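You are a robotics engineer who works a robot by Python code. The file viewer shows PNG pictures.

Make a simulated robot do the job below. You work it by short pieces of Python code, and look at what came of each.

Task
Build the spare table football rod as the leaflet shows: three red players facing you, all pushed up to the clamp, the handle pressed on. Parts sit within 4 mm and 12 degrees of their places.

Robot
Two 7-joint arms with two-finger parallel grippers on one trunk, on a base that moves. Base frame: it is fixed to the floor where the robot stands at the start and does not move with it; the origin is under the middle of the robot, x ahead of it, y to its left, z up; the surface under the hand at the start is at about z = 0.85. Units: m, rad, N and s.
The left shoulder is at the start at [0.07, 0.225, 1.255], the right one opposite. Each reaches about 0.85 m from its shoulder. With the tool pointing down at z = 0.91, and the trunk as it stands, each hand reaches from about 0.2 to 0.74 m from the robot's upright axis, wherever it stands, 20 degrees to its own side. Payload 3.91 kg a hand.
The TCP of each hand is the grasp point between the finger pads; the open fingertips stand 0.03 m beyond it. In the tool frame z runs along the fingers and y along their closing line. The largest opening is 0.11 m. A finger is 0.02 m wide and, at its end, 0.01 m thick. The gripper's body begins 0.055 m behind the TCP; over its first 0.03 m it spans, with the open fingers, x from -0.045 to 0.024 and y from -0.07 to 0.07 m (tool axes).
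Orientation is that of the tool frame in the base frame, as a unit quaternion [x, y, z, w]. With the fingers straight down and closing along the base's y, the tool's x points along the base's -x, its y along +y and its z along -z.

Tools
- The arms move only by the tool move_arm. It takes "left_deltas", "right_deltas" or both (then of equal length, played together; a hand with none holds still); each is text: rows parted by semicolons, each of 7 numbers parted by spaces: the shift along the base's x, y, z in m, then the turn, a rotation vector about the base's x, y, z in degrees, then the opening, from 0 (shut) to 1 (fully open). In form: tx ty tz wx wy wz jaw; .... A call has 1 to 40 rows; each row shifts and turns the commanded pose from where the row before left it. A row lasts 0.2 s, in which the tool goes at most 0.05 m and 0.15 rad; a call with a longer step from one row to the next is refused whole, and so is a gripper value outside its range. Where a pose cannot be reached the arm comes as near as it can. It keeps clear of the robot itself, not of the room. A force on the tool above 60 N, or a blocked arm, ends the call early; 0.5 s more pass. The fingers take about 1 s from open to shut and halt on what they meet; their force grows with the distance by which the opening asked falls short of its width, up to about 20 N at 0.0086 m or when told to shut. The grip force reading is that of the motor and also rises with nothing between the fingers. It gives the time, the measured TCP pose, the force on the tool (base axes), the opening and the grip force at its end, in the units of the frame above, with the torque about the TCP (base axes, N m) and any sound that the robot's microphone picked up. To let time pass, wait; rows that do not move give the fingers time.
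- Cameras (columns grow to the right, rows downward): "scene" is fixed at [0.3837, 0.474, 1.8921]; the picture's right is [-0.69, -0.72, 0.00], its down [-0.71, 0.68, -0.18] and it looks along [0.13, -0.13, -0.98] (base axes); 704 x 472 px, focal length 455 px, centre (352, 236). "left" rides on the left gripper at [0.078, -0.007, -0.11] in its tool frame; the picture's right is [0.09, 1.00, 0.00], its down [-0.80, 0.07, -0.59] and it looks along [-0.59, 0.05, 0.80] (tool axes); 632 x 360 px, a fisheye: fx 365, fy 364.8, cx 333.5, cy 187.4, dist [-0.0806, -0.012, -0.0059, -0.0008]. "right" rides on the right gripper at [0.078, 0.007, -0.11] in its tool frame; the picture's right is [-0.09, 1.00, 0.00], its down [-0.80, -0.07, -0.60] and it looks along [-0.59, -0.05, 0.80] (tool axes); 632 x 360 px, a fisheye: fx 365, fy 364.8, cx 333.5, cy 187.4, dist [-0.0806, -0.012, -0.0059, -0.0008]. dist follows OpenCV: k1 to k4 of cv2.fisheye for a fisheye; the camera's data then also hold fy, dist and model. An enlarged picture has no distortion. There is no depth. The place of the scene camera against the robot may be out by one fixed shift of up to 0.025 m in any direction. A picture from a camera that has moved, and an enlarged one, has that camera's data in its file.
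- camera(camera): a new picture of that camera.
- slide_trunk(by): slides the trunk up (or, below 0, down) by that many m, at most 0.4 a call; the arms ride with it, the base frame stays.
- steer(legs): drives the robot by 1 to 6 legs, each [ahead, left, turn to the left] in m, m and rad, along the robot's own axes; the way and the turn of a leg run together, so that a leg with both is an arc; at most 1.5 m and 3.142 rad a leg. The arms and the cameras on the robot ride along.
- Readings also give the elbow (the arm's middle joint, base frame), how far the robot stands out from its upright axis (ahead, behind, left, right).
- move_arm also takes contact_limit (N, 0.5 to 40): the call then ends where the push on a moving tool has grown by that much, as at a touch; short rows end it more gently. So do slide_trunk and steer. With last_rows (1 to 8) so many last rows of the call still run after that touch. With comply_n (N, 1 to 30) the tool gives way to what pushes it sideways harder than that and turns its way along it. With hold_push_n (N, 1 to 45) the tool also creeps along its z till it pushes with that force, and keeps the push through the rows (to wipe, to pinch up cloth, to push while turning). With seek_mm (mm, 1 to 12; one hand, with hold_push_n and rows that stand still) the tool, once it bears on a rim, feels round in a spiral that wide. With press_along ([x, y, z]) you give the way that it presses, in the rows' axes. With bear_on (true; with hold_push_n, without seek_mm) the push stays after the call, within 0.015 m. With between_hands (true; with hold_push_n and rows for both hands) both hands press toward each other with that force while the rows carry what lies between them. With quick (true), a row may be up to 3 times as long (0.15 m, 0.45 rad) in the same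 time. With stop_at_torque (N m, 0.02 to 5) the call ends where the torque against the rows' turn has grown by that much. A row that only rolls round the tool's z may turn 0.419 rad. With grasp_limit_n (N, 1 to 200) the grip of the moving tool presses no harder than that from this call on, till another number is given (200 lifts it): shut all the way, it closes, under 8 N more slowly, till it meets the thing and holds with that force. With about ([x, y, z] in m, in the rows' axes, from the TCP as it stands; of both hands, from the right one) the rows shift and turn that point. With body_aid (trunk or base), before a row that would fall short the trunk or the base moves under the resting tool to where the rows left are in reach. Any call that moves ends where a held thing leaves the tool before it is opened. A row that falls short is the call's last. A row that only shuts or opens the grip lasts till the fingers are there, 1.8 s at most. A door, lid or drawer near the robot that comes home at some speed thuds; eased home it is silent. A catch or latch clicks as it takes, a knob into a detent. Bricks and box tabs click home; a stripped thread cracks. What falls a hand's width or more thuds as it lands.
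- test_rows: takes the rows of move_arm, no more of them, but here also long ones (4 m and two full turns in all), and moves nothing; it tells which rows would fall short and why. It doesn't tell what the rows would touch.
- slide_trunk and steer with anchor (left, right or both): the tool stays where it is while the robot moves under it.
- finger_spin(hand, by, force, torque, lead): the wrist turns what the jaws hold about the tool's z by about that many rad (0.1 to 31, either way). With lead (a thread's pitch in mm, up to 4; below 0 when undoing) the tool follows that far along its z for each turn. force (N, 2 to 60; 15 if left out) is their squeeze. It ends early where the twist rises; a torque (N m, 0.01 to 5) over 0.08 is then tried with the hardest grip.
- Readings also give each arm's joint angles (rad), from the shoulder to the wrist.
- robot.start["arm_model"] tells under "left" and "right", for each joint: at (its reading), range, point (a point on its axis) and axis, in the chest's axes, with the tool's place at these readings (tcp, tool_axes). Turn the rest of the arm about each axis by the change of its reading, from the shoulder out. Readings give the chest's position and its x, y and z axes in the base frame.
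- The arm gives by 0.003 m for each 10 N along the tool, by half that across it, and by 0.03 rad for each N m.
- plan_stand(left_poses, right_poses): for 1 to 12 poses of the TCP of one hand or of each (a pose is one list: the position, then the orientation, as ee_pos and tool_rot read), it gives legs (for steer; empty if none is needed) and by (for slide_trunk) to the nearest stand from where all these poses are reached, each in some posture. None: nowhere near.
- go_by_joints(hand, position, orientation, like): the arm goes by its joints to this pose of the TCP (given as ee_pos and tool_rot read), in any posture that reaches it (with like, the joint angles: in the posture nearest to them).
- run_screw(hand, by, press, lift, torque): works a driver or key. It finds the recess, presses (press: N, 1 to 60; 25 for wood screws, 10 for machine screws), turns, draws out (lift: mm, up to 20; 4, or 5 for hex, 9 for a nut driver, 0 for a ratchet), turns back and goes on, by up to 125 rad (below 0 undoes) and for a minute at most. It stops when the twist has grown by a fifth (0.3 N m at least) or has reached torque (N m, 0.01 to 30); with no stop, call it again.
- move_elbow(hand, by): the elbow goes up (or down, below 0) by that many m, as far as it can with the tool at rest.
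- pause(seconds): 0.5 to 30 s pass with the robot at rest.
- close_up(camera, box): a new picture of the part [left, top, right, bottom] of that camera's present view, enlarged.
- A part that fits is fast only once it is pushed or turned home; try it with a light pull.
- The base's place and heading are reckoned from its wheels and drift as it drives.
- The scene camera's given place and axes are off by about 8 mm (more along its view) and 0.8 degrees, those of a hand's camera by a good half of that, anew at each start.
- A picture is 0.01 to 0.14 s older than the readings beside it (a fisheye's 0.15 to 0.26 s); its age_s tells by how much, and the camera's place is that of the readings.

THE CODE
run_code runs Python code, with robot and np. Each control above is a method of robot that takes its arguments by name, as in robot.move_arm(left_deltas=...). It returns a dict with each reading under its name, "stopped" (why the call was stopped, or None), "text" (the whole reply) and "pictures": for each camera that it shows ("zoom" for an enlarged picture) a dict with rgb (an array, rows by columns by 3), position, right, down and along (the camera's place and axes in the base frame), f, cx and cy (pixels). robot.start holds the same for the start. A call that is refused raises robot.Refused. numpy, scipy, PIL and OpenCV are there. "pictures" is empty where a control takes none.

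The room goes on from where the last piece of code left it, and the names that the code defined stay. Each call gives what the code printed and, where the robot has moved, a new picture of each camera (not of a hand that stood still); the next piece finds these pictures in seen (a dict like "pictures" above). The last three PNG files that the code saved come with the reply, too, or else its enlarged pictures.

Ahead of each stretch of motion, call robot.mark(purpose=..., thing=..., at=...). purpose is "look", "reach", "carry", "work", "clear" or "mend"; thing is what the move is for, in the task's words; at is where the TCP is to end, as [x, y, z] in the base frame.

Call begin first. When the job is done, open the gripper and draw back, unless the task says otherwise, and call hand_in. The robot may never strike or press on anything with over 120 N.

Request:
begin()

```text
The code runs in /workdir/runs/start0.
clock: 0.0
left_ee_pos: [0.3463, 0.4434, 1.2502]
left_tool_rot: [-0.001, 1.0, -0.001, -0.001]
left_wrist_force: [0.5, -1.0, -0.8]
left_torque: [-0.05, -0.02, -0.04]
left_finger_gap: 0.1099
left_grip_force: 0.1
left_joint angles: [0.19, 2.478, -0.049, 1.855, -1.464, 0.904, 1.791]
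left_elbow: [0.0451, 0.408, 1.49]
right_ee_pos: [0.4374, 0.0768, 1.2781]
right_tool_rot: [0.001, 1.0, -0.001, 0.0]
right_wrist_force: [-0.9, 0.4, -0.3]
right_torque: [0.04, -0.05, -0.02]
right_finger_gap: 0.1099
right_grip_force: 0.0
right_joint angles: [2.784, -0.169, -2.267, 1.408, -0.721, 1.312, -2.971]
right_elbow: [0.1878, -0.1602, 1.5264]
trunk travel left (down, up): [-0.75, 0.19]
robot x, y, heading: [0.0001, -0.0006, -0.001]
stands out: [0.482, 0.265, 0.515, 0.286]
chest position: [0.0043, 0.0023, 1.2548]
chest axes: [[1.0, 0.0, -0.0028], [0.0, 1.0, -0.0022], [0.0028, 0.0022, 1.0]]
at 0 s; pictures: scene, right, left
```

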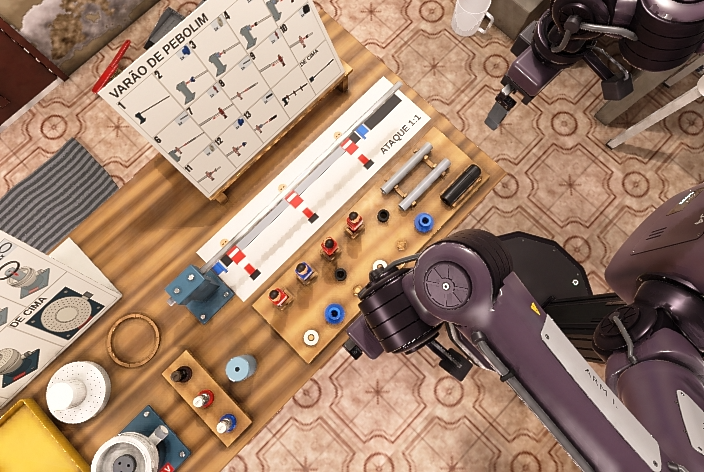

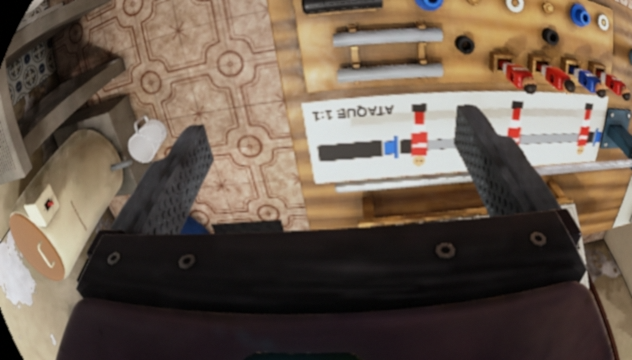

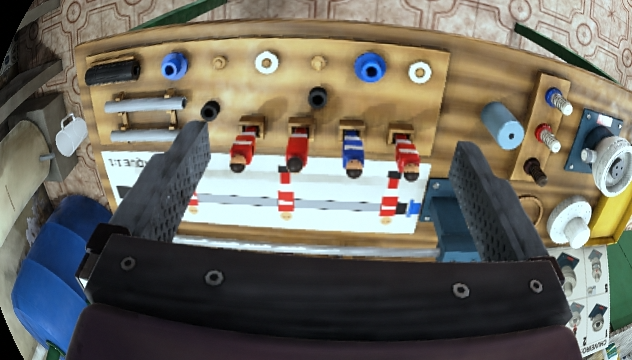

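```python
from PIL import Image
import cv2, json
def save(p,name):
    Image.fromarray(p['rgb'] if isinstance(p,dict) else p).save(name)
def zoom(cam,box,name=None):
    r=robot.close_up(camera=cam,box=box)
    p=r['pictures']['zoom']
    if name: save(p,name)
    return p
print(robot.start.keys())
for k,p in robot.start['pictures'].items():
    print(k,{a:b for a,b in p.items() if a!='rgb'})
z1=zoom('scene',[100,0,350,200],'z1.png')
z2=zoom('scene',[240,120,510,370],'z2.png')
z3=zoom('scene',[150,60,440,340],'z3.png')
print(z1['rgb'].shape)
print(robot.start['arm_model'])
```

```text
dict_keys(['stopped', 'text', 'clock', 'left_ee_pos', 'left_tool_rot', 'left_wrist_force', 'left_torque', 'left_finger_gap', 'left_grip_force', 'left_joint angles', 'left_elbow', 'right_ee_pos', 'right_tool_rot', 'right_wrist_force', 'right_torque', 'right_finger_gap', 'right_grip_force', 'right_joint angles', 'right_elbow', 'trunk travel left (down, up)', 'robot x, y, heading', 'stands out', 'chest position', 'chest axes', 'pictures', 'arm_model'])
scene {'position': array([0.3837, 0.474 , 1.8921]), 'right': array([-0.694, -0.72 ,  0.   ]), 'down': array([-0.7076,  0.6821, -0.1846]), 'along': array([ 0.1329, -0.1281, -0.9828]), 'f': 454.7, 'cx': 352.0, 'cy': 236.0, 'age_s': 0.132}
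right {'position': array([0.3577, 0.0825, 1.3894]), 'right': array([ 8.680e-02,  9.962e-01, -8.000e-04]), 'down': array([ 0.8027, -0.0695,  0.5924]), 'along': array([ 0.5901, -0.0521, -0.8056]), 'f': 365.0, 'cx': 333.5, 'cy': 187.4, 'fy': 364.8, 'dist': array([-0.0806, -0.012 , -0.0059, -0.0008]), 'model': 'fisheye', 'age_s': 0.196}
left {'position': array([0.2676, 0.4383, 1.3584]), 'right': array([-8.89e-02,  9.96e-01, -4.00e-04]), 'down': array([0.8024, 0.0718, 0.5925]), 'along': array([ 0.5901,  0.0524, -0.8056]), 'f': 365.0, 'cx': 333.5, 'cy': 187.4, 'fy': 364.8, 'dist': array([-0.0806, -0.012 , -0.0059, -0.0008]), 'model': 'fisheye', 'age_s': 0.177}
(472, 704, 3)
{'left': {'at': [0.18972, 2.47784, -0.04974, 1.85494, -1.46363, 0.9046, 1.79106], 'range': [[-1.15192, 2.96706], [-0.40143, 2.56563], [-2.56563, 2.56563], [0.03491, 2.51327], [-1.46608, 1.46608], [-2.00713, 2.00713], [-3.00197, 3.00197]], 'point': [[0.0665, 0.1523, 0.0007], [0.0665, 0.2223, 0.0009], [0.0529, 0.2776, 0.0706], [0.041, 0.4074, 0.2364], [0.3254, 0.3809, 0.2344], [0.3385, 0.4386, 0.1883], [0.3387, 0.4388, 0.1333]], 'axis': [[0.0, -1.0, -0.0022], [0.9815, -0.0004, 0.1913], [0.1507, -0.6144, -0.7745], [0.0689, 0.7881, -0.6117], [-0.1318, -0.6006, -0.7886], [-0.9758, 0.2185, -0.0033], [-0.0041, -0.0032, 1.0]], 'slides': [False, False, False, False, False, False, False], 'tcp': [0.3393, 0.4392, -0.0017], 'tool_axes': [[-1.0, 0.0, -0.0041], [0.0, 1.0, 0.0032], [0.0041, 0.0032, -1.0]]}, 'right': {'at': [2.78363, -0.16895, -2.26683, 1.40778, -0.72012, 1.31179, -2.97038], 'range': [[-1.15192, 2.96706], [-0.40143, 2.56563], [-2.56563, 2.56563], [0.03491, 2.51327], [-1.46608, 1.46608], [-2.00713, 2.00713], [-3.00197, 3.00197]], 'point': [[0.0665, -0.1577, 0.0], [0.0665, -0.2277, -0.0001], [0.0973, -0.2128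, 0.0831], [0.1804, -0.1627, 0.2704], [0.3576, 0.0587, 0.2363], [0.4292, 0.0711, 0.2175], [0.4294, 0.0713, 0.1625]], 'axis': [[0.0, -1.0, -0.0022], [0.9376, 0.0008, -0.3476], [0.3427, 0.1661, 0.9246], [-0.757, 0.6316, 0.1671], [0.2478, 0.0409, 0.9679], [-0.1704, 0.9854, 0.002], [0.0046, 0.0028, -1.0]], 'slides': [False, False, False, False, False, False, False], 'tcp': [0.43, 0.0717, 0.0275], 'tool_axes': [[-1.0, -0.0001, -0.0046], [-0.0001, 1.0, 0.0028], [0.0046, 0.0028, -1.0]]}}
at 0 s; pictures: z1.png, z2.png, z3.png
```

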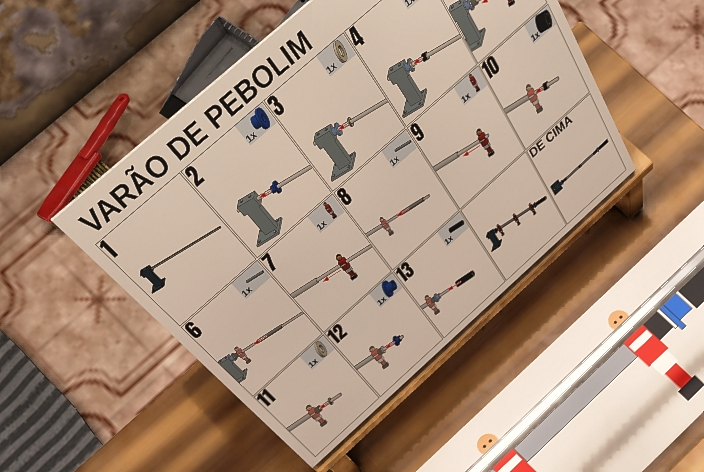

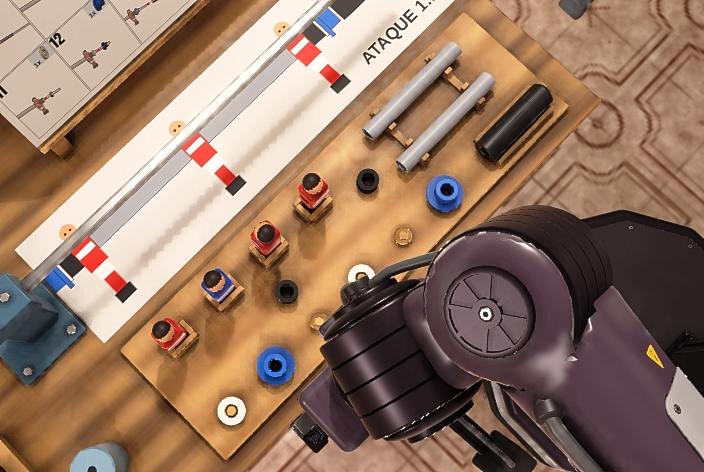

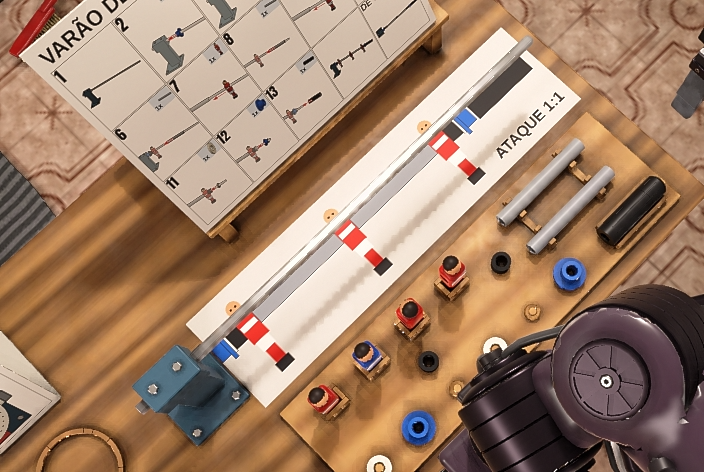

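```python
# mosaic of the leaflet at 6x
def mosaic(cam,box,tw=117,th=78,sc=6):
    l,t,r,b=box
    out=np.zeros(((b-t)*sc,(r-l)*sc,3),np.uint8)
    for y in range(t,b,th):
        for x in range(l,r,tw):
            x0=min(x,r-tw); y0=min(y,b-th)
            p=zoom(cam,[x0,y0,x0+tw,y0+th])
            im=p['rgb']
            # mapping using camera data
            im=cv2.resize(im,(tw*sc,th*sc),interpolation=cv2.INTER_AREA)
            out[(y0-t)*sc:(y0-t+th)*sc,(x0-l)*sc:(x0-l+tw)*sc]=im
    return out
p=zoom('scene',[100,0,217,78])
print({a:b for a,b in p.items() if a!='rgb'},p['rgb'].shape)
M=mosaic('scene',[95,0,355,205])
save(M,'leaf.png')
# rectify
src=np.array([[98,92],[290,-40],[347,67],[209,196]],np.float32)
```

```text
{'position': array([0.3837, 0.474 , 1.8921]), 'right': array([-0.694, -0.72 ,  0.   ]), 'down': array([-0.7076,  0.6821, -0.1846]), 'along': array([ 0.1329, -0.1281, -0.9828]), 'f': 2736.2, 'cx': 1516.3, 'cy': 1420.0, 'age_s': 0.132} (472, 704, 3)
at 0 s; pictures: leaf.png
```

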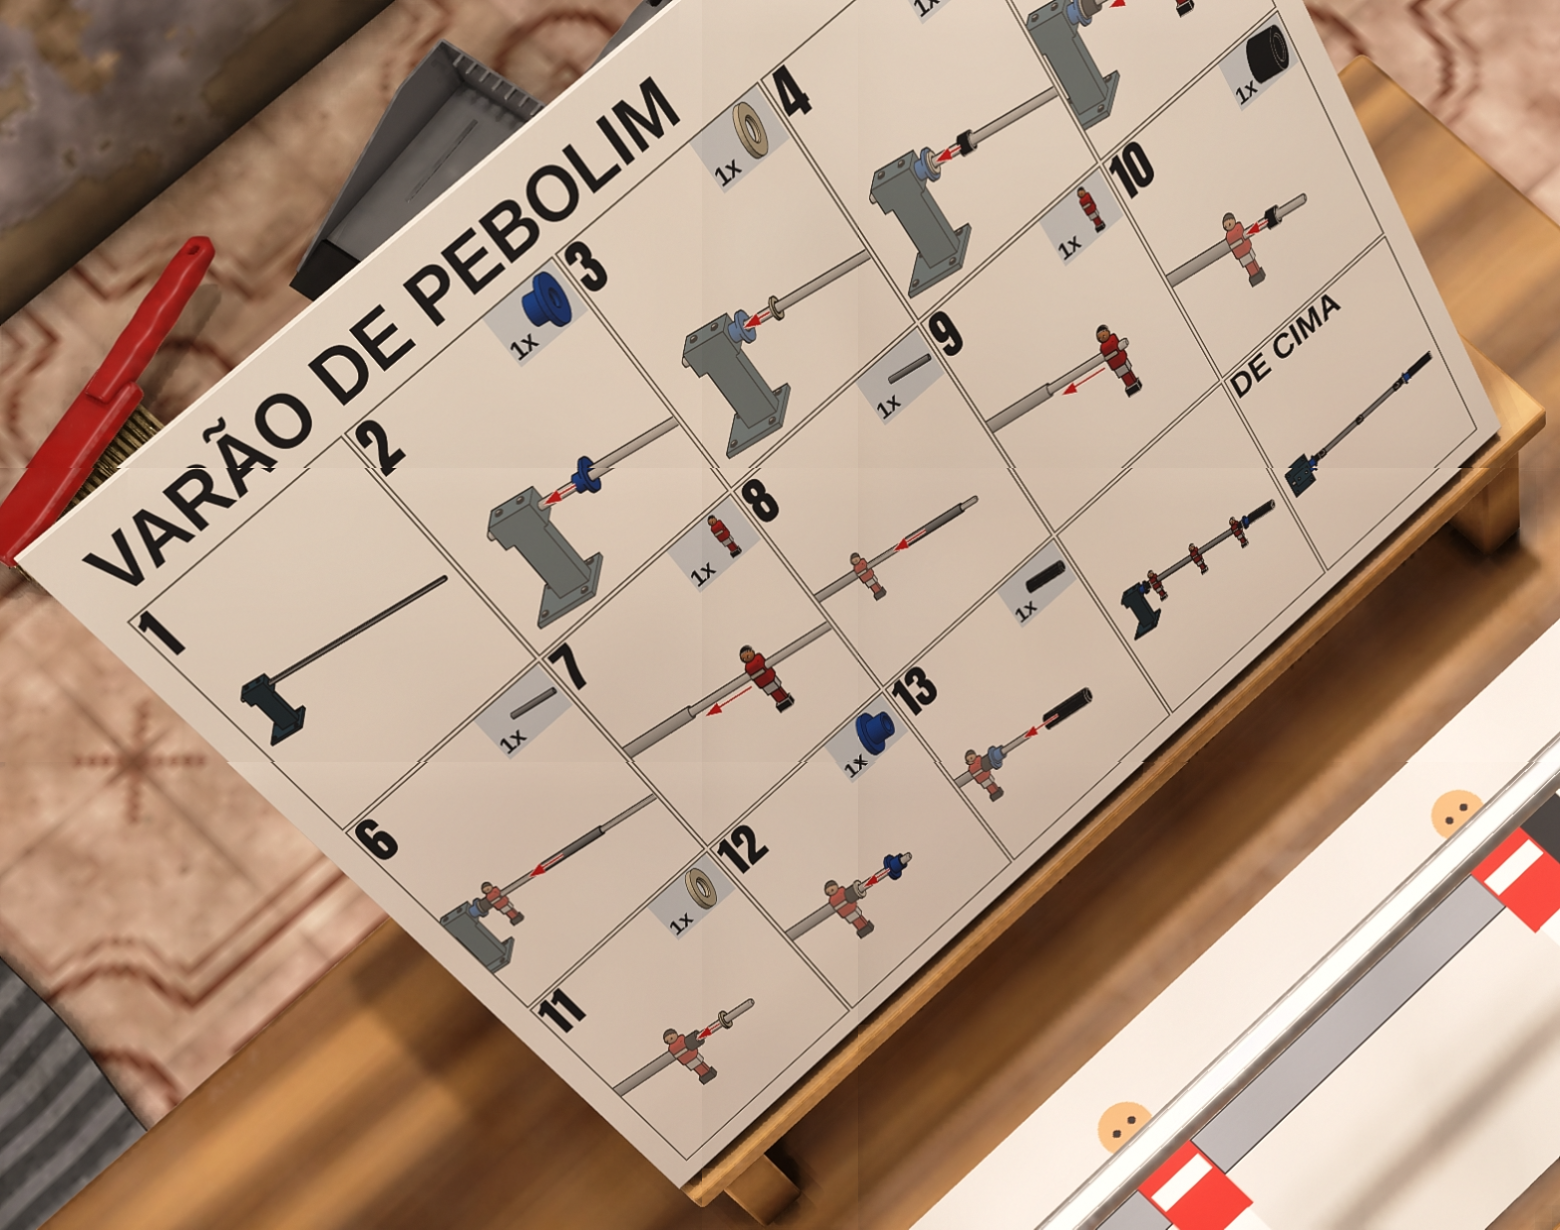

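```python
M2=mosaic('scene',[240,190,420,370])
save(M2,'tray1.png')
M3=mosaic('scene',[320,70,510,270])
save(M3,'tray2.png')
M4=mosaic('scene',[150,170,330,340])
save(M4,'clamp.png')
```

```text
at 0 s; pictures: tray1.png, tray2.png, clamp.png
```

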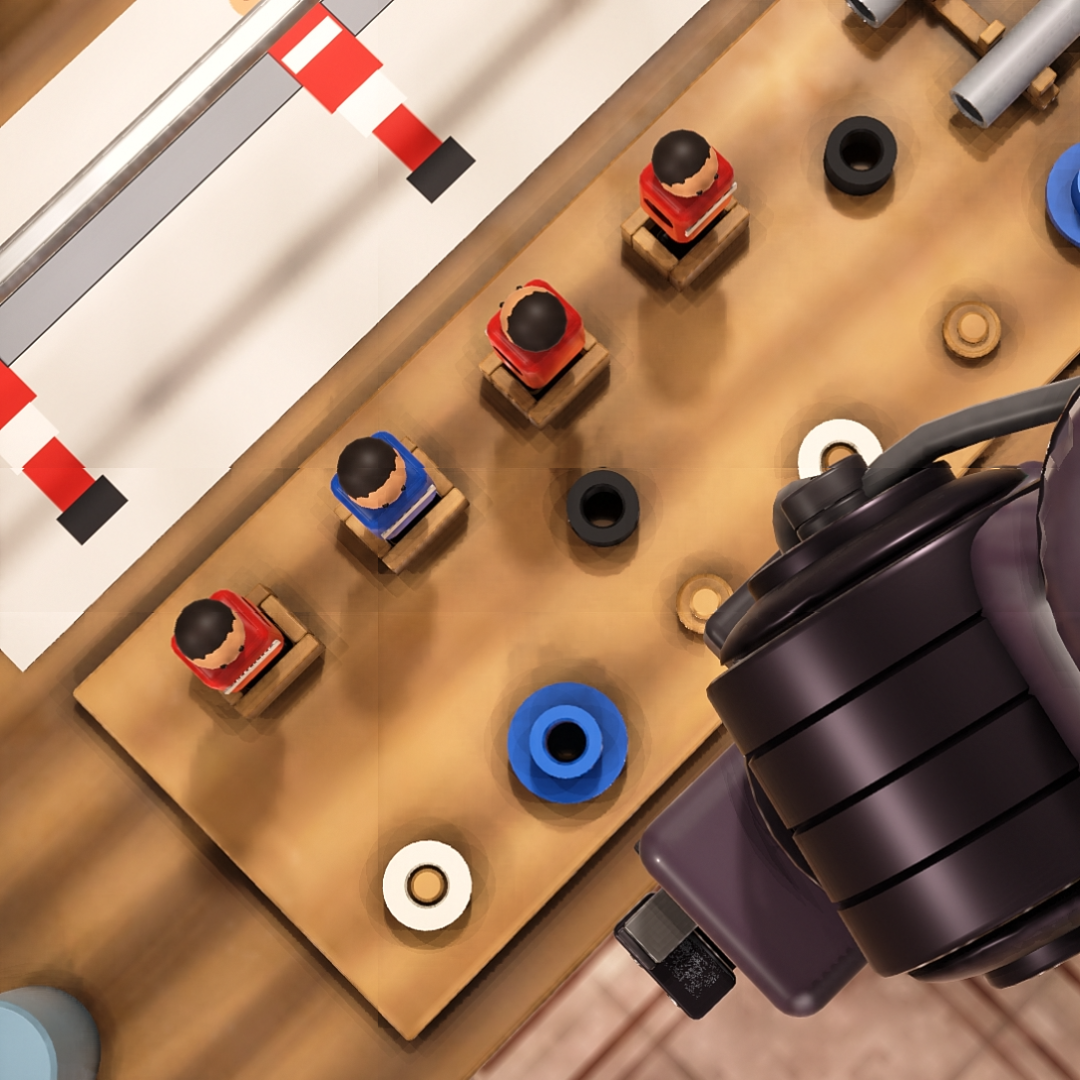

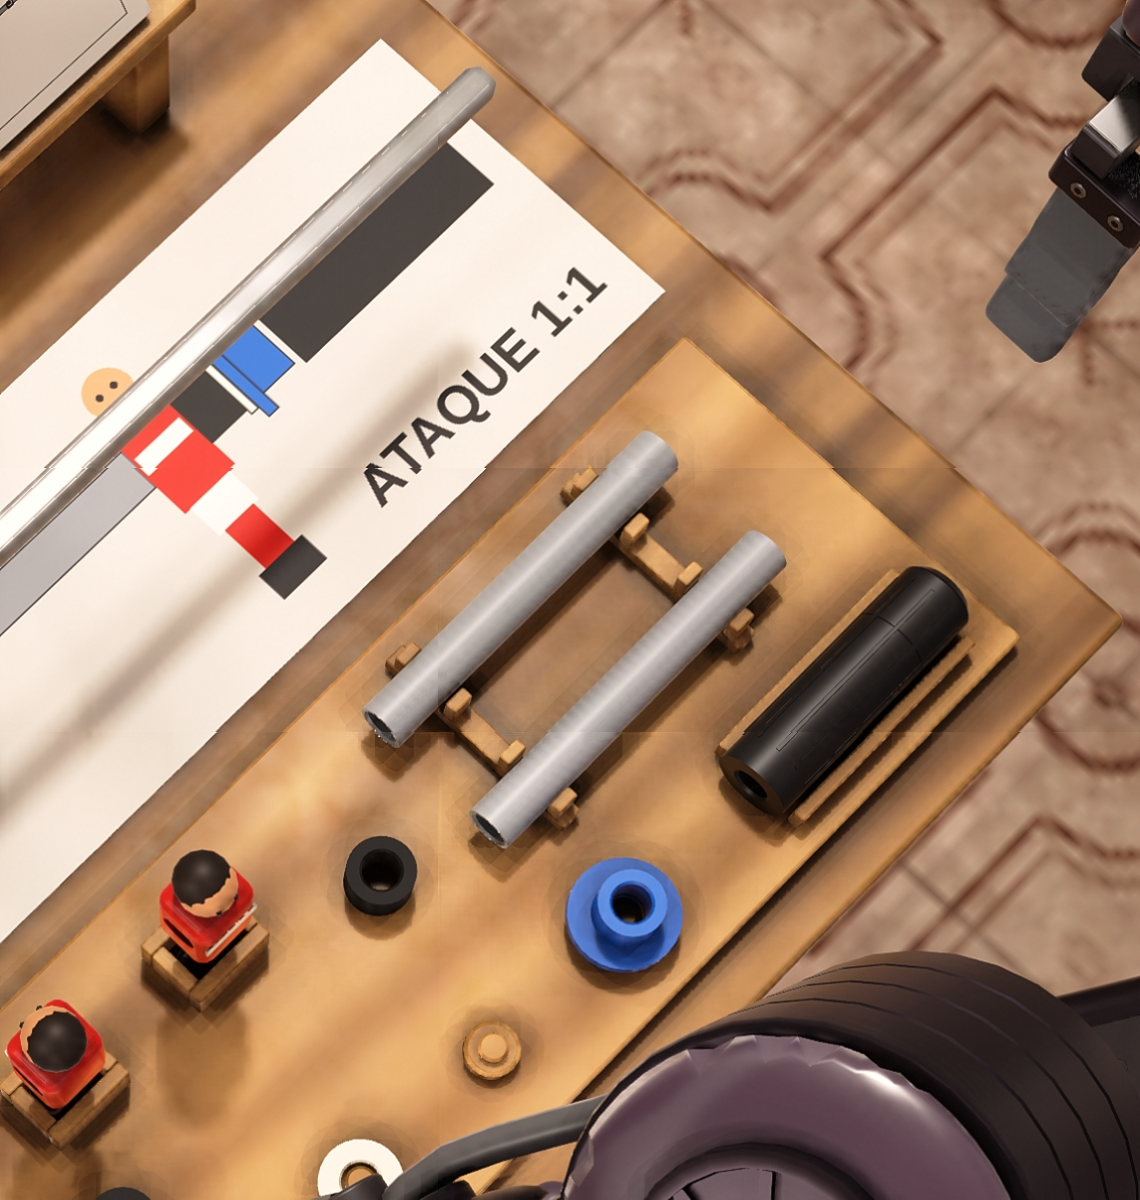

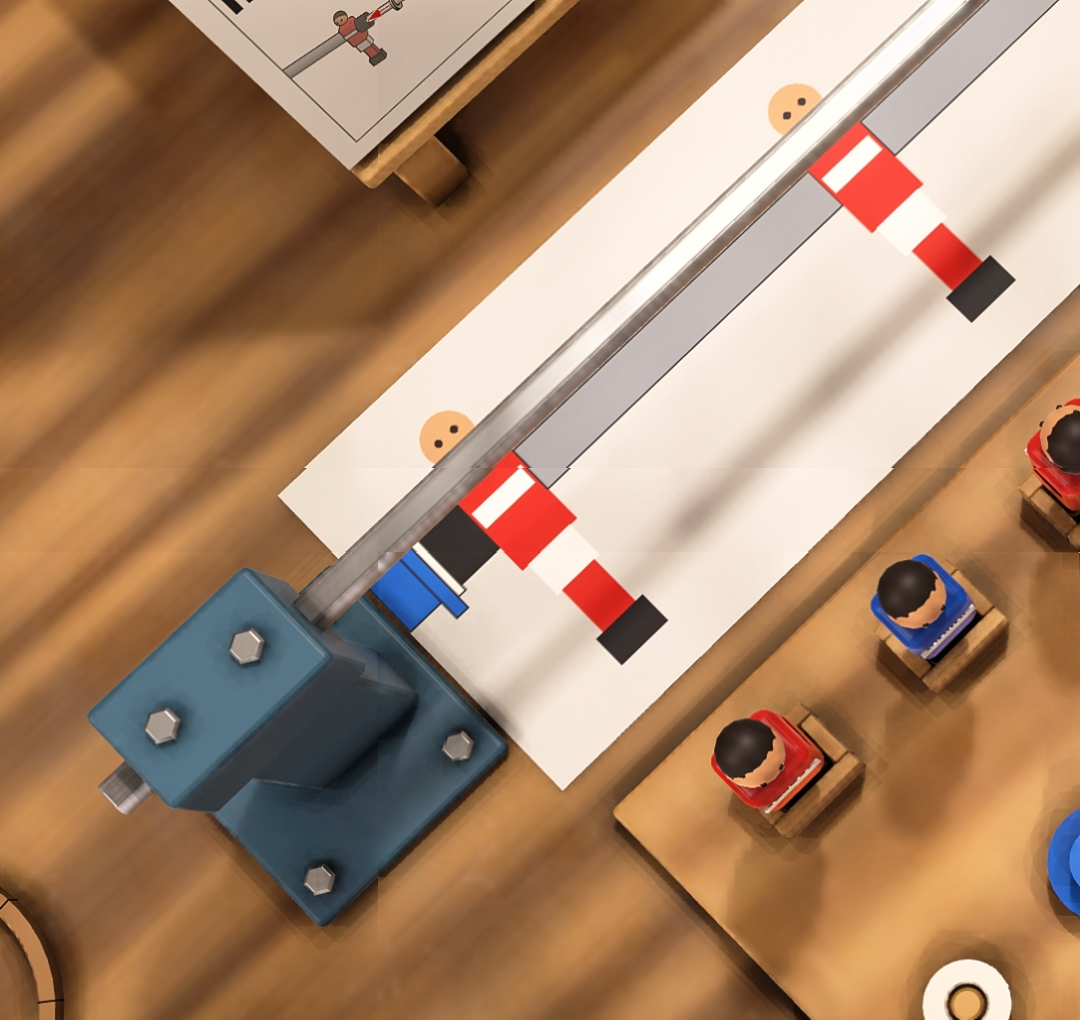

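```python
a=zoom('left',[200,30,460,180],'l1.png')
b=zoom('left',[70,30,280,200],'l2.png')
c=zoom('right',[300,60,520,220],'r1.png')
for p in (a,b,c): print({k:v for k,v in p.items() if k!='rgb'},p['rgb'].shape)
```

```text
{'position': array([0.2676, 0.4383, 1.3584]), 'right': array([-8.89e-02,  9.96e-01, -4.00e-04]), 'down': array([0.8024, 0.0718, 0.5925]), 'along': array([ 0.5901,  0.0524, -0.8056]), 'f': 764.7, 'cx': 325.4, 'cy': 515.7, 'age_s': 0.177} (632, 632, 3)
{'position': array([0.2676, 0.4383, 1.3584]), 'right': array([-8.89e-02,  9.96e-01, -4.00e-04]), 'down': array([0.8024, 0.0718, 0.5925]), 'along': array([ 0.5901,  0.0524, -0.8056]), 'f': 655.2, 'cx': 728.7, 'cy': 518.7, 'age_s': 0.177} (632, 632, 3)
{'position': array([0.3577, 0.0825, 1.3894]), 'right': array([ 8.680e-02,  9.962e-01, -8.000e-04]), 'down': array([ 0.8027, -0.0695,  0.5924]), 'along': array([ 0.5901, -0.0521, -0.8056]), 'f': 885.2, 'cx': 85.7, 'cy': 457.6, 'age_s': 0.196} (632, 632, 3)
at 0 s; pictures: l1.png, l2.png, r1.png
```

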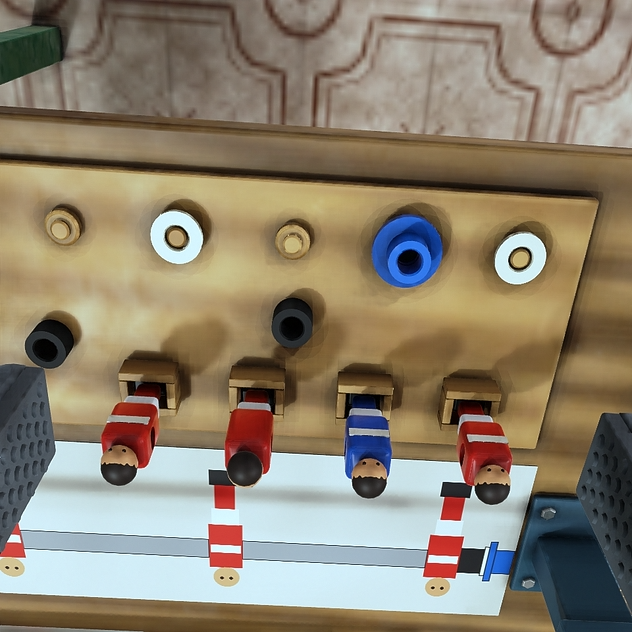

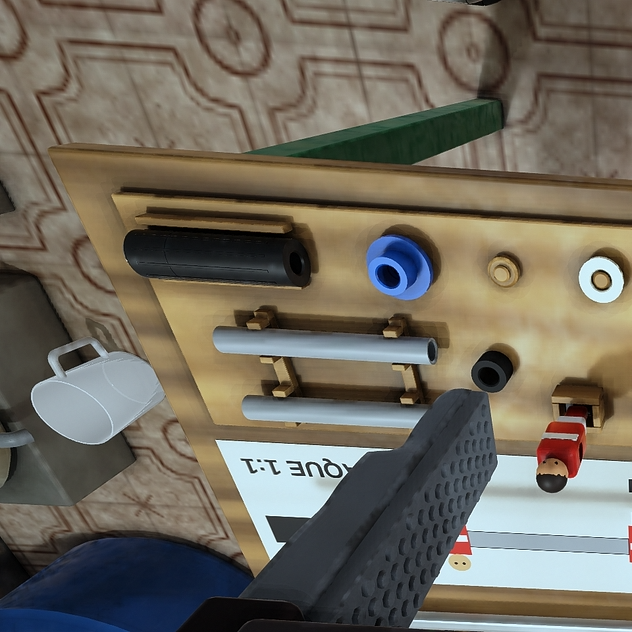

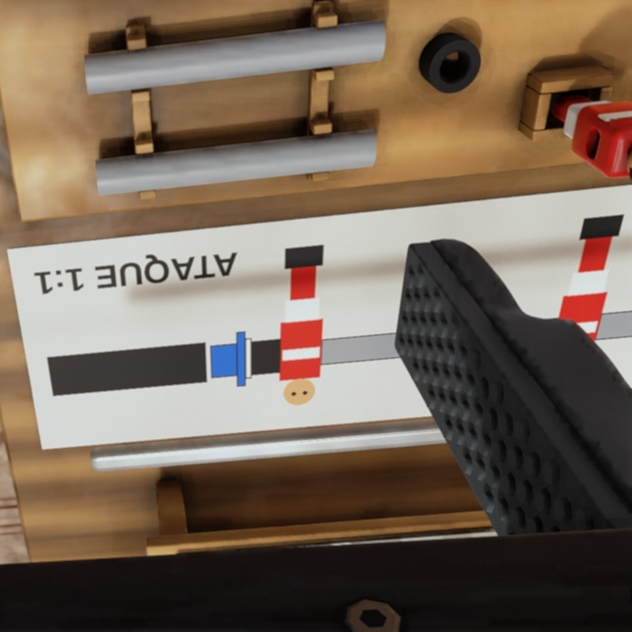

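```python
from scipy.spatial.transform import Rotation as R
def ray(p,u,v):
    if p.get('model')=='fisheye':
        K=np.array([[p['f'],0,p['cx']],[0,p['fy'],p['cy']],[0,0,1]])
        x,y=cv2.fisheye.undistortPoints(np.array([[[u,v]]],float),K,np.array(p['dist'],float)).ravel()
    else:
        x=(u-p['cx'])/p['f']; y=(v-p['cy'])/p['f']
    d=x*np.array(p['right'])+y*np.array(p['down'])+np.array(p['along'])
    return np.array(p['position'],float),d/np.linalg.norm(d)
def proj(p,P):
    P=np.atleast_2d(P).astype(float)-np.array(p['position'])
    c=np.stack([P@p['right'],P@p['down'],P@p['along']],-1)
    if p.get('model')=='fisheye':
        r=np.hypot(c[:,0],c[:,1]); th=np.arctan2(r,c[:,2]); k=p['dist']
        td=th*(1+k[0]*th**2+k[1]*th**4+k[2]*th**6+k[3]*th**8)
        s=td/np.maximum(r,1e-12)
        return np.stack([p['f']*c[:,0]*s+p['cx'],p['fy']*c[:,1]*s+p['cy']],-1)
    return np.stack([p['f']*c[:,0]/c[:,2]+p['cx'],p['f']*c[:,1]/c[:,2]+p['cy']],-1)
def onz(p,u,v,z):
    o,d=ray(p,u,v); return o+d*(z-o[2])/d[2]
def tri(rays):
    A=np.zeros((3,3));b=np.zeros(3)
    for o,d in rays:
        Mx=np.eye(3)-np.outer(d,d);A+=Mx;b+=Mx@o
    P=np.linalg.solve(A,b)
    return P,[float(np.linalg.norm((np.eye(3)-np.outer(d,d))@(P-o))) for o,d in rays]
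def tiles(cam,box,s):
    l,t,r,b=box; out=[]
    w,h=s
    for y in np.arange(t,b,h*0.8):
        for x in np.arange(l,r,w*0.8):
            W,H=(704,472) if cam=='scene' else (632,360)
            x0=int(min(x,W-w));y0=int(min(y,H-h))
            out.append(zoom(cam,[x0,y0,x0+w,y0+h]))
    return out
T0={'scene':tiles('scene',[130,50,520,370],(117,78)),'left':tiles('left',[70,20,520,270],(105,105)),'right':tiles('right',[290,0,632,230],(105,105))}
print({k:len(v) for k,v in T0.items()})
def ortho(ts,z,xr,yr,res=0.0005):
    xs=np.arange(xr[1],xr[0],-res); ys=np.arange(yr[1],yr[0],-res)
    X,Y=np.meshgrid(xs,ys,indexing='ij')
    P=np.stack([X.ravel(),Y.ravel(),np.full(X.size,z)],-1)
    out=np.zeros(X.shape+(3,),np.uint8); best=np.full(X.shape,-1.0)
    for p in ts:
        uv=proj(p,P).reshape(X.shape+(2,)).astype(np.float32)-0.5
        h,w=p['rgb'].shape[:2]
        m=np.minimum(np.minimum(uv[...,0],w-1-uv[...,0]),np.minimum(uv[...,1],h-1-uv[...,1]))
        im=cv2.remap(p['rgb'],uv[...,0],uv[...,1],cv2.INTER_LINEAR)
        s=(m>best)&(m>0); out[s]=im[s]; best[s]=m[s]
    # grid ticks
    for x in np.arange(np.ceil(xr[0]*20)/20,xr[1],0.05):
        r_=int(round((xr[1]-x)/res)); cv2.line(out,(0,r_),(12,r_),(0,255,0),1); cv2.putText(out,'%.2f'%x,(14,r_+4),0,0.45,(0,255,0),1)
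    for y in np.arange(np.ceil(yr[0]*20)/20,yr[1],0.05):
        c_=int(round((yr[1]-y)/res)); cv2.line(out,(c_,0),(c_,12),(0,255,0),1); cv2.putText(out,'%.2f'%y,(c_-16,26),0,0.45,(0,255,0),1)
    return out
for k in T0: save(ortho(T0[k],0.85,(0.25,0.75),(-0.05,0.8)),'o_%s.png'%k)
```

```text
{'scene': 30, 'left': 18, 'right': 15}
at 0 s; pictures: o_scene.png, o_left.png, o_right.png
```

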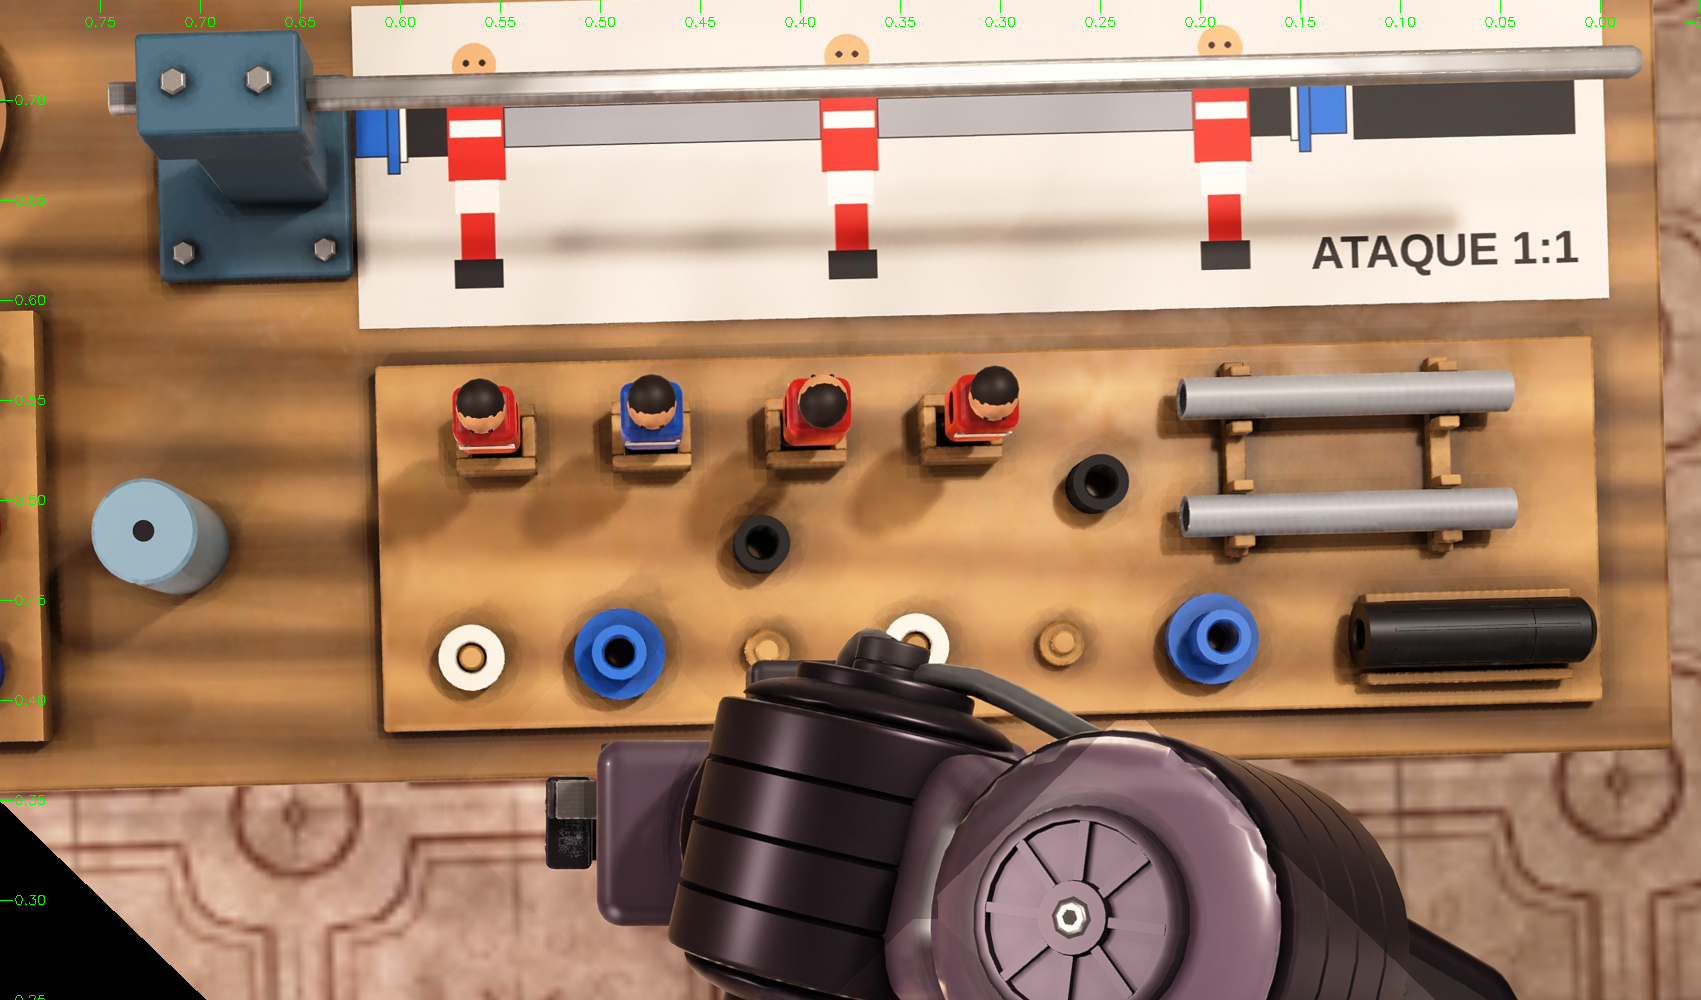

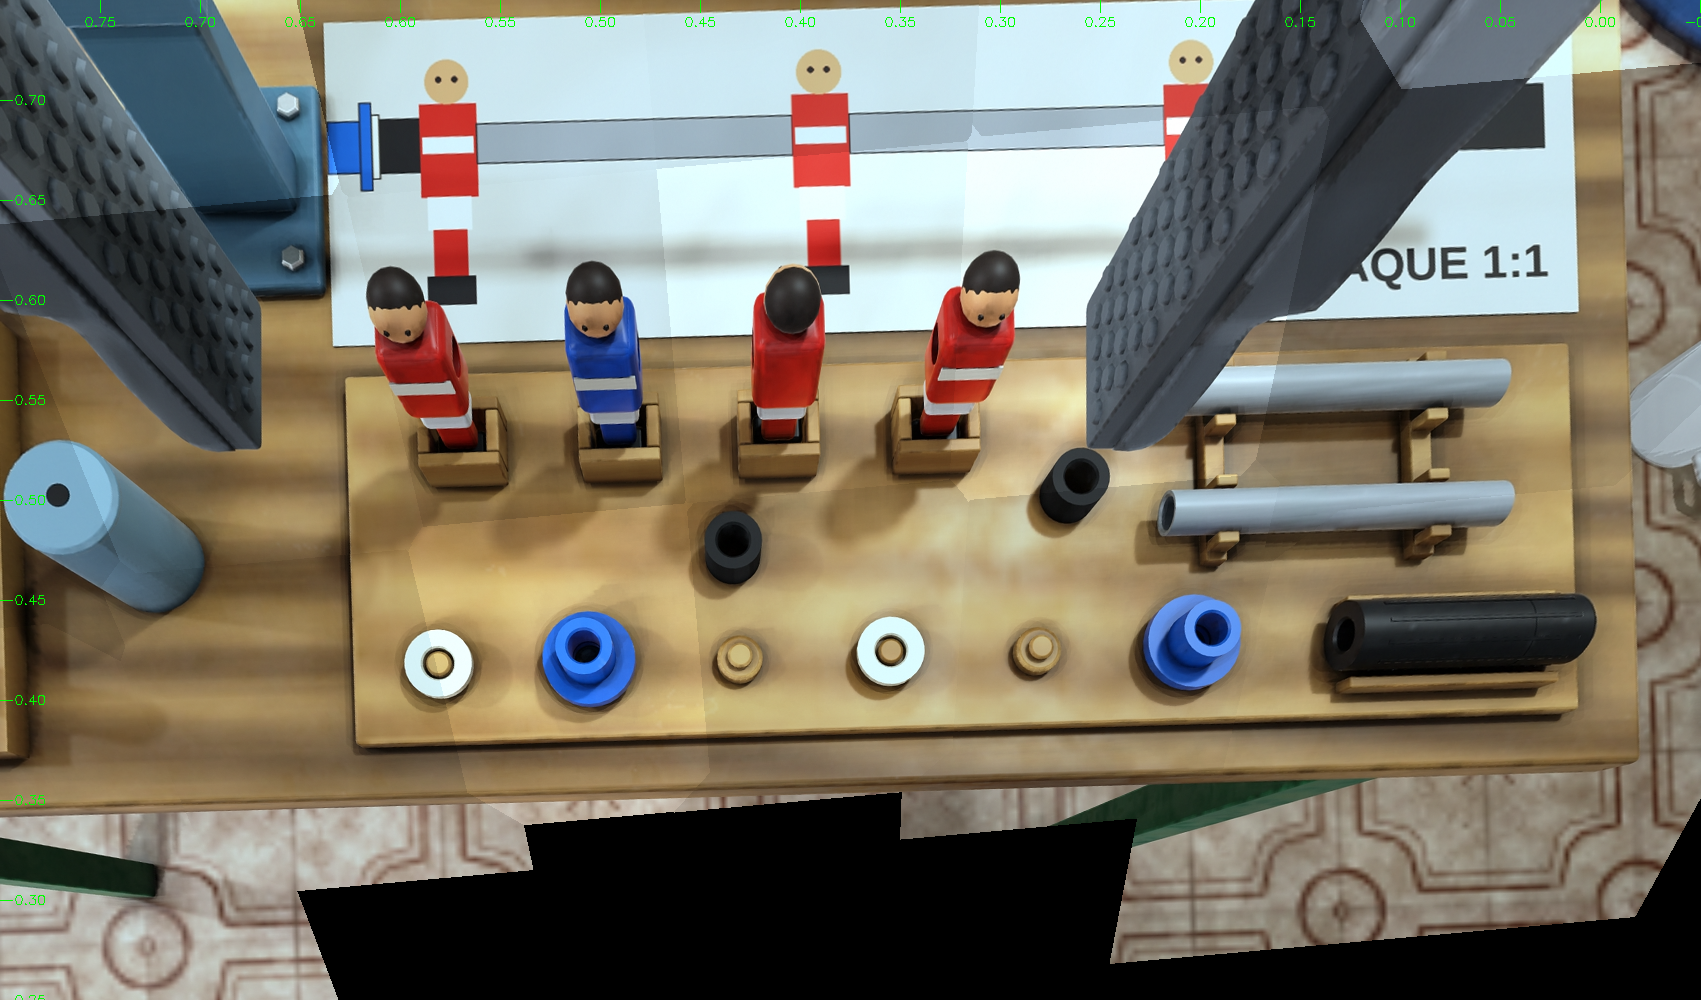

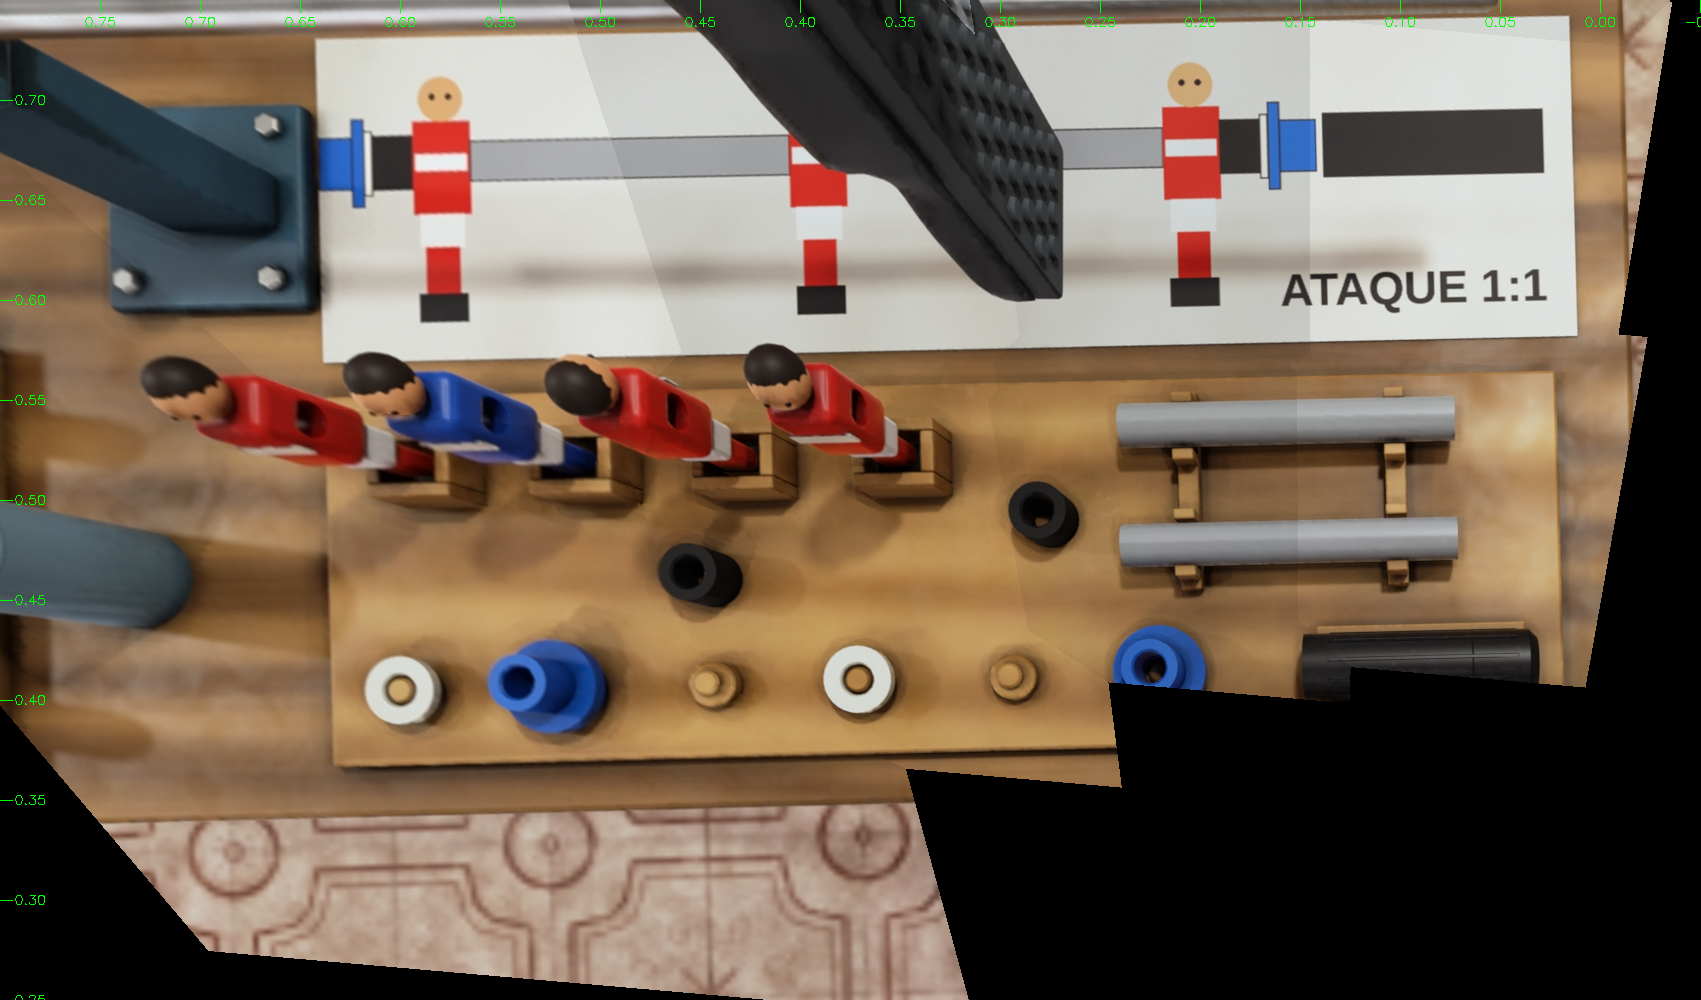

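```python
from scipy.optimize import least_squares
F={
'pNL':[(360,328),(333,346),(323,362)],'pNR':[(1609,297),(1578,311),(1577,335)],'pFL':[(351,7),(324,24),(315,40)],
'pf1a':[(455,288),(428,304),(420,322)],'pf1b':[(503,287),(477,303),(469,321)],'pf2b':[(877,277),(850,293),(846,313)],'pf3a':[(1201,269),None,(1171,306)],
'pe1':[(474,63),(446,79),(439,97)],'pe2':[(847,54),(818,69),None],'pe3':[(1220,45),(1191,60),(1189,82)],'ph':[(1575,133),(1545,147),(1544,172)],
'w1':[(471,657),(438,663),(399,690)],'w2':[(916,646),(890,651),(858,679)],'gA':[(767,650),(739,655),(706,683)],'gB':[(1063,641),(1040,646),(1011,675)],
'b1':[(619,651),(584,647),(517,682)],'b2':[(1222,635),(1212,628),(1149,665)],'k1':[(762,543),(733,539),(688,571)],'k2':[(1100,482),(1081,476),(1037,509)],
'bolt1':[(324,248),(291,257),(270,277)],'bolt2':[(183,252),None,(123,280)],
'tNL':[(385,730),(356,744),(334,765)],'tFR':[(1591,337),(1567,344),(1553,372)],'tFL':[(376,367),(346,378),None],'tNR':[(1601,698),(1577,707),None],
'h1':[(480,405),(396,305),(188,390)],'hb':[(652,400),(594,300),(387,386)],'h2':[(822,400),(793,299),(586,386)],'h3':[(994,393),(991,288),(779,377)],
'tubeN_L':[(1185,516),(1166,513),(1120,546)],'tubeN_R':[(1513,507),(1506,502),(1458,538)],'tubeF_L':[(1182,399),None,(1117,426)],'tubeF_R':[(1510,390),(1503,381),(1455,418)],
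'hand_L':[(1358,635),(1345,635),None]}
cams=['scene','left','right']
S0=robot.start['pictures']
def o2p(c,r): return np.array([0.75-r*0.0005,0.8-c*0.0005,0.85])
obs=[]
for n,l in F.items():
    for i,uv in enumerate(l):
        if uv is None: continue
        o=np.array(S0[cams[i]]['position']); d=o2p(*uv)-o
        obs.append((n,i,o,d/np.linalg.norm(d)))
names=list(F)
def unpack(x): return x[:18].reshape(3,6),dict(zip(names,x[18:].reshape(-1,3)))
def res(x):
    C,P=unpack(x); r=[]
    for n,i,o,d in obs:
        o2=o+C[i,:3]; d2=R.from_rotvec(C[i,3:]).apply(d); v=P[n]-o2
        sg=0.0005 if not (n.startswith('h') or n.startswith('tube')) else 0.0015
        r+=list((v-d2*(v@d2))/sg)
    r+=list(C[0,:3]/0.016)+list(C[0,3:]/0.008)
    for i in (1,2): r+=list(C[i,:3]/0.003)+list(C[i,3:]/0.005)
    zs=[P[n][2] for n in names if n.startswith('p')]
    r+=[(z-np.mean(zs))/0.0003 for z in zs]
    return np.array(r)
x0=np.r_[np.zeros(18),np.concatenate([o2p(*F[n][0]) for n in names])]
s=least_squares(res,x0); C0,P0=unpack(s.x)
np.set_printoptions(precision=4,suppress=True,linewidth=160)
print(C0, s.cost, len(obs))
for n in names: print(n,P0[n])
```

```text
[[-0.0118  0.0094 -0.0044  0.0004  0.0014 -0.0001]
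 [-0.0031 -0.0013  0.0006 -0.0019  0.004  -0.0037]
 [ 0.0035  0.001  -0.0004 -0.008  -0.0022 -0.0001]] 11.974841293555635 95
pNL [0.5714 0.6291 0.8514]
pNR [0.5869 0.0084 0.8514]
pFL [0.7309 0.6332 0.8514]
pf1a [0.5915 0.5817 0.8514]
pf1b [0.5921 0.5576 0.8514]
pf2b [0.5968 0.3718 0.8514]
pf3a [0.6008 0.2108 0.8514]
pe1 [0.7032 0.5723 0.8515]
pe2 [0.7078 0.3871 0.8514]
pe3 [0.7121 0.2016 0.8514]
ph [0.6684 0.025  0.8514]
w1 [0.4073 0.572  0.8722]
w2 [0.4128 0.3553 0.8709]
gA [0.4109 0.4278 0.8708]
gB [0.4152 0.2831 0.8694]
b1 [0.4092 0.4996 0.8918]
b2 [0.417  0.2112 0.8913]
k1 [0.4626 0.4306 0.8796]
k2 [0.4919 0.267  0.8797]
bolt1 [0.6091 0.6457 0.8605]
bolt2 [0.6068 0.7146 0.8621]
tNL [0.3718 0.6158 0.859 ]
tFR [0.5653 0.0212 0.86  ]
tFL [0.5509 0.62   0.8589]
tNR [0.3876 0.0158 0.8594]
h1 [0.5143 0.5596 0.9708]
hb [0.5164 0.4842 0.9703]
h2 [0.5169 0.4088 0.9694]
h3 [0.5198 0.3334 0.9711]
tubeN_L [0.4745 0.2271 0.8811]
tubeN_R [0.4786 0.0684 0.8819]
tubeF_L [0.5309 0.2284 0.8824]
tubeF_R [0.5351 0.0699 0.8819]
hand_L [0.4176 0.1418 0.8782]
at 0 s; pictures: none, as the robot has not moved
```

```python
a=zoom('right',[322,160,382,220]); b=zoom('right',[485,45,545,105]); c=zoom('scene',[365,65,435,112]); d=zoom('left',[160,205,240,285])
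save(np.hstack([a['rgb'],b['rgb']]),'a.png'); save(c,'b.png'); save(d,'c.png')
Zt=(a,b,c,d)
```

```text
at 0 s; pictures: a.png, b.png, c.png
```

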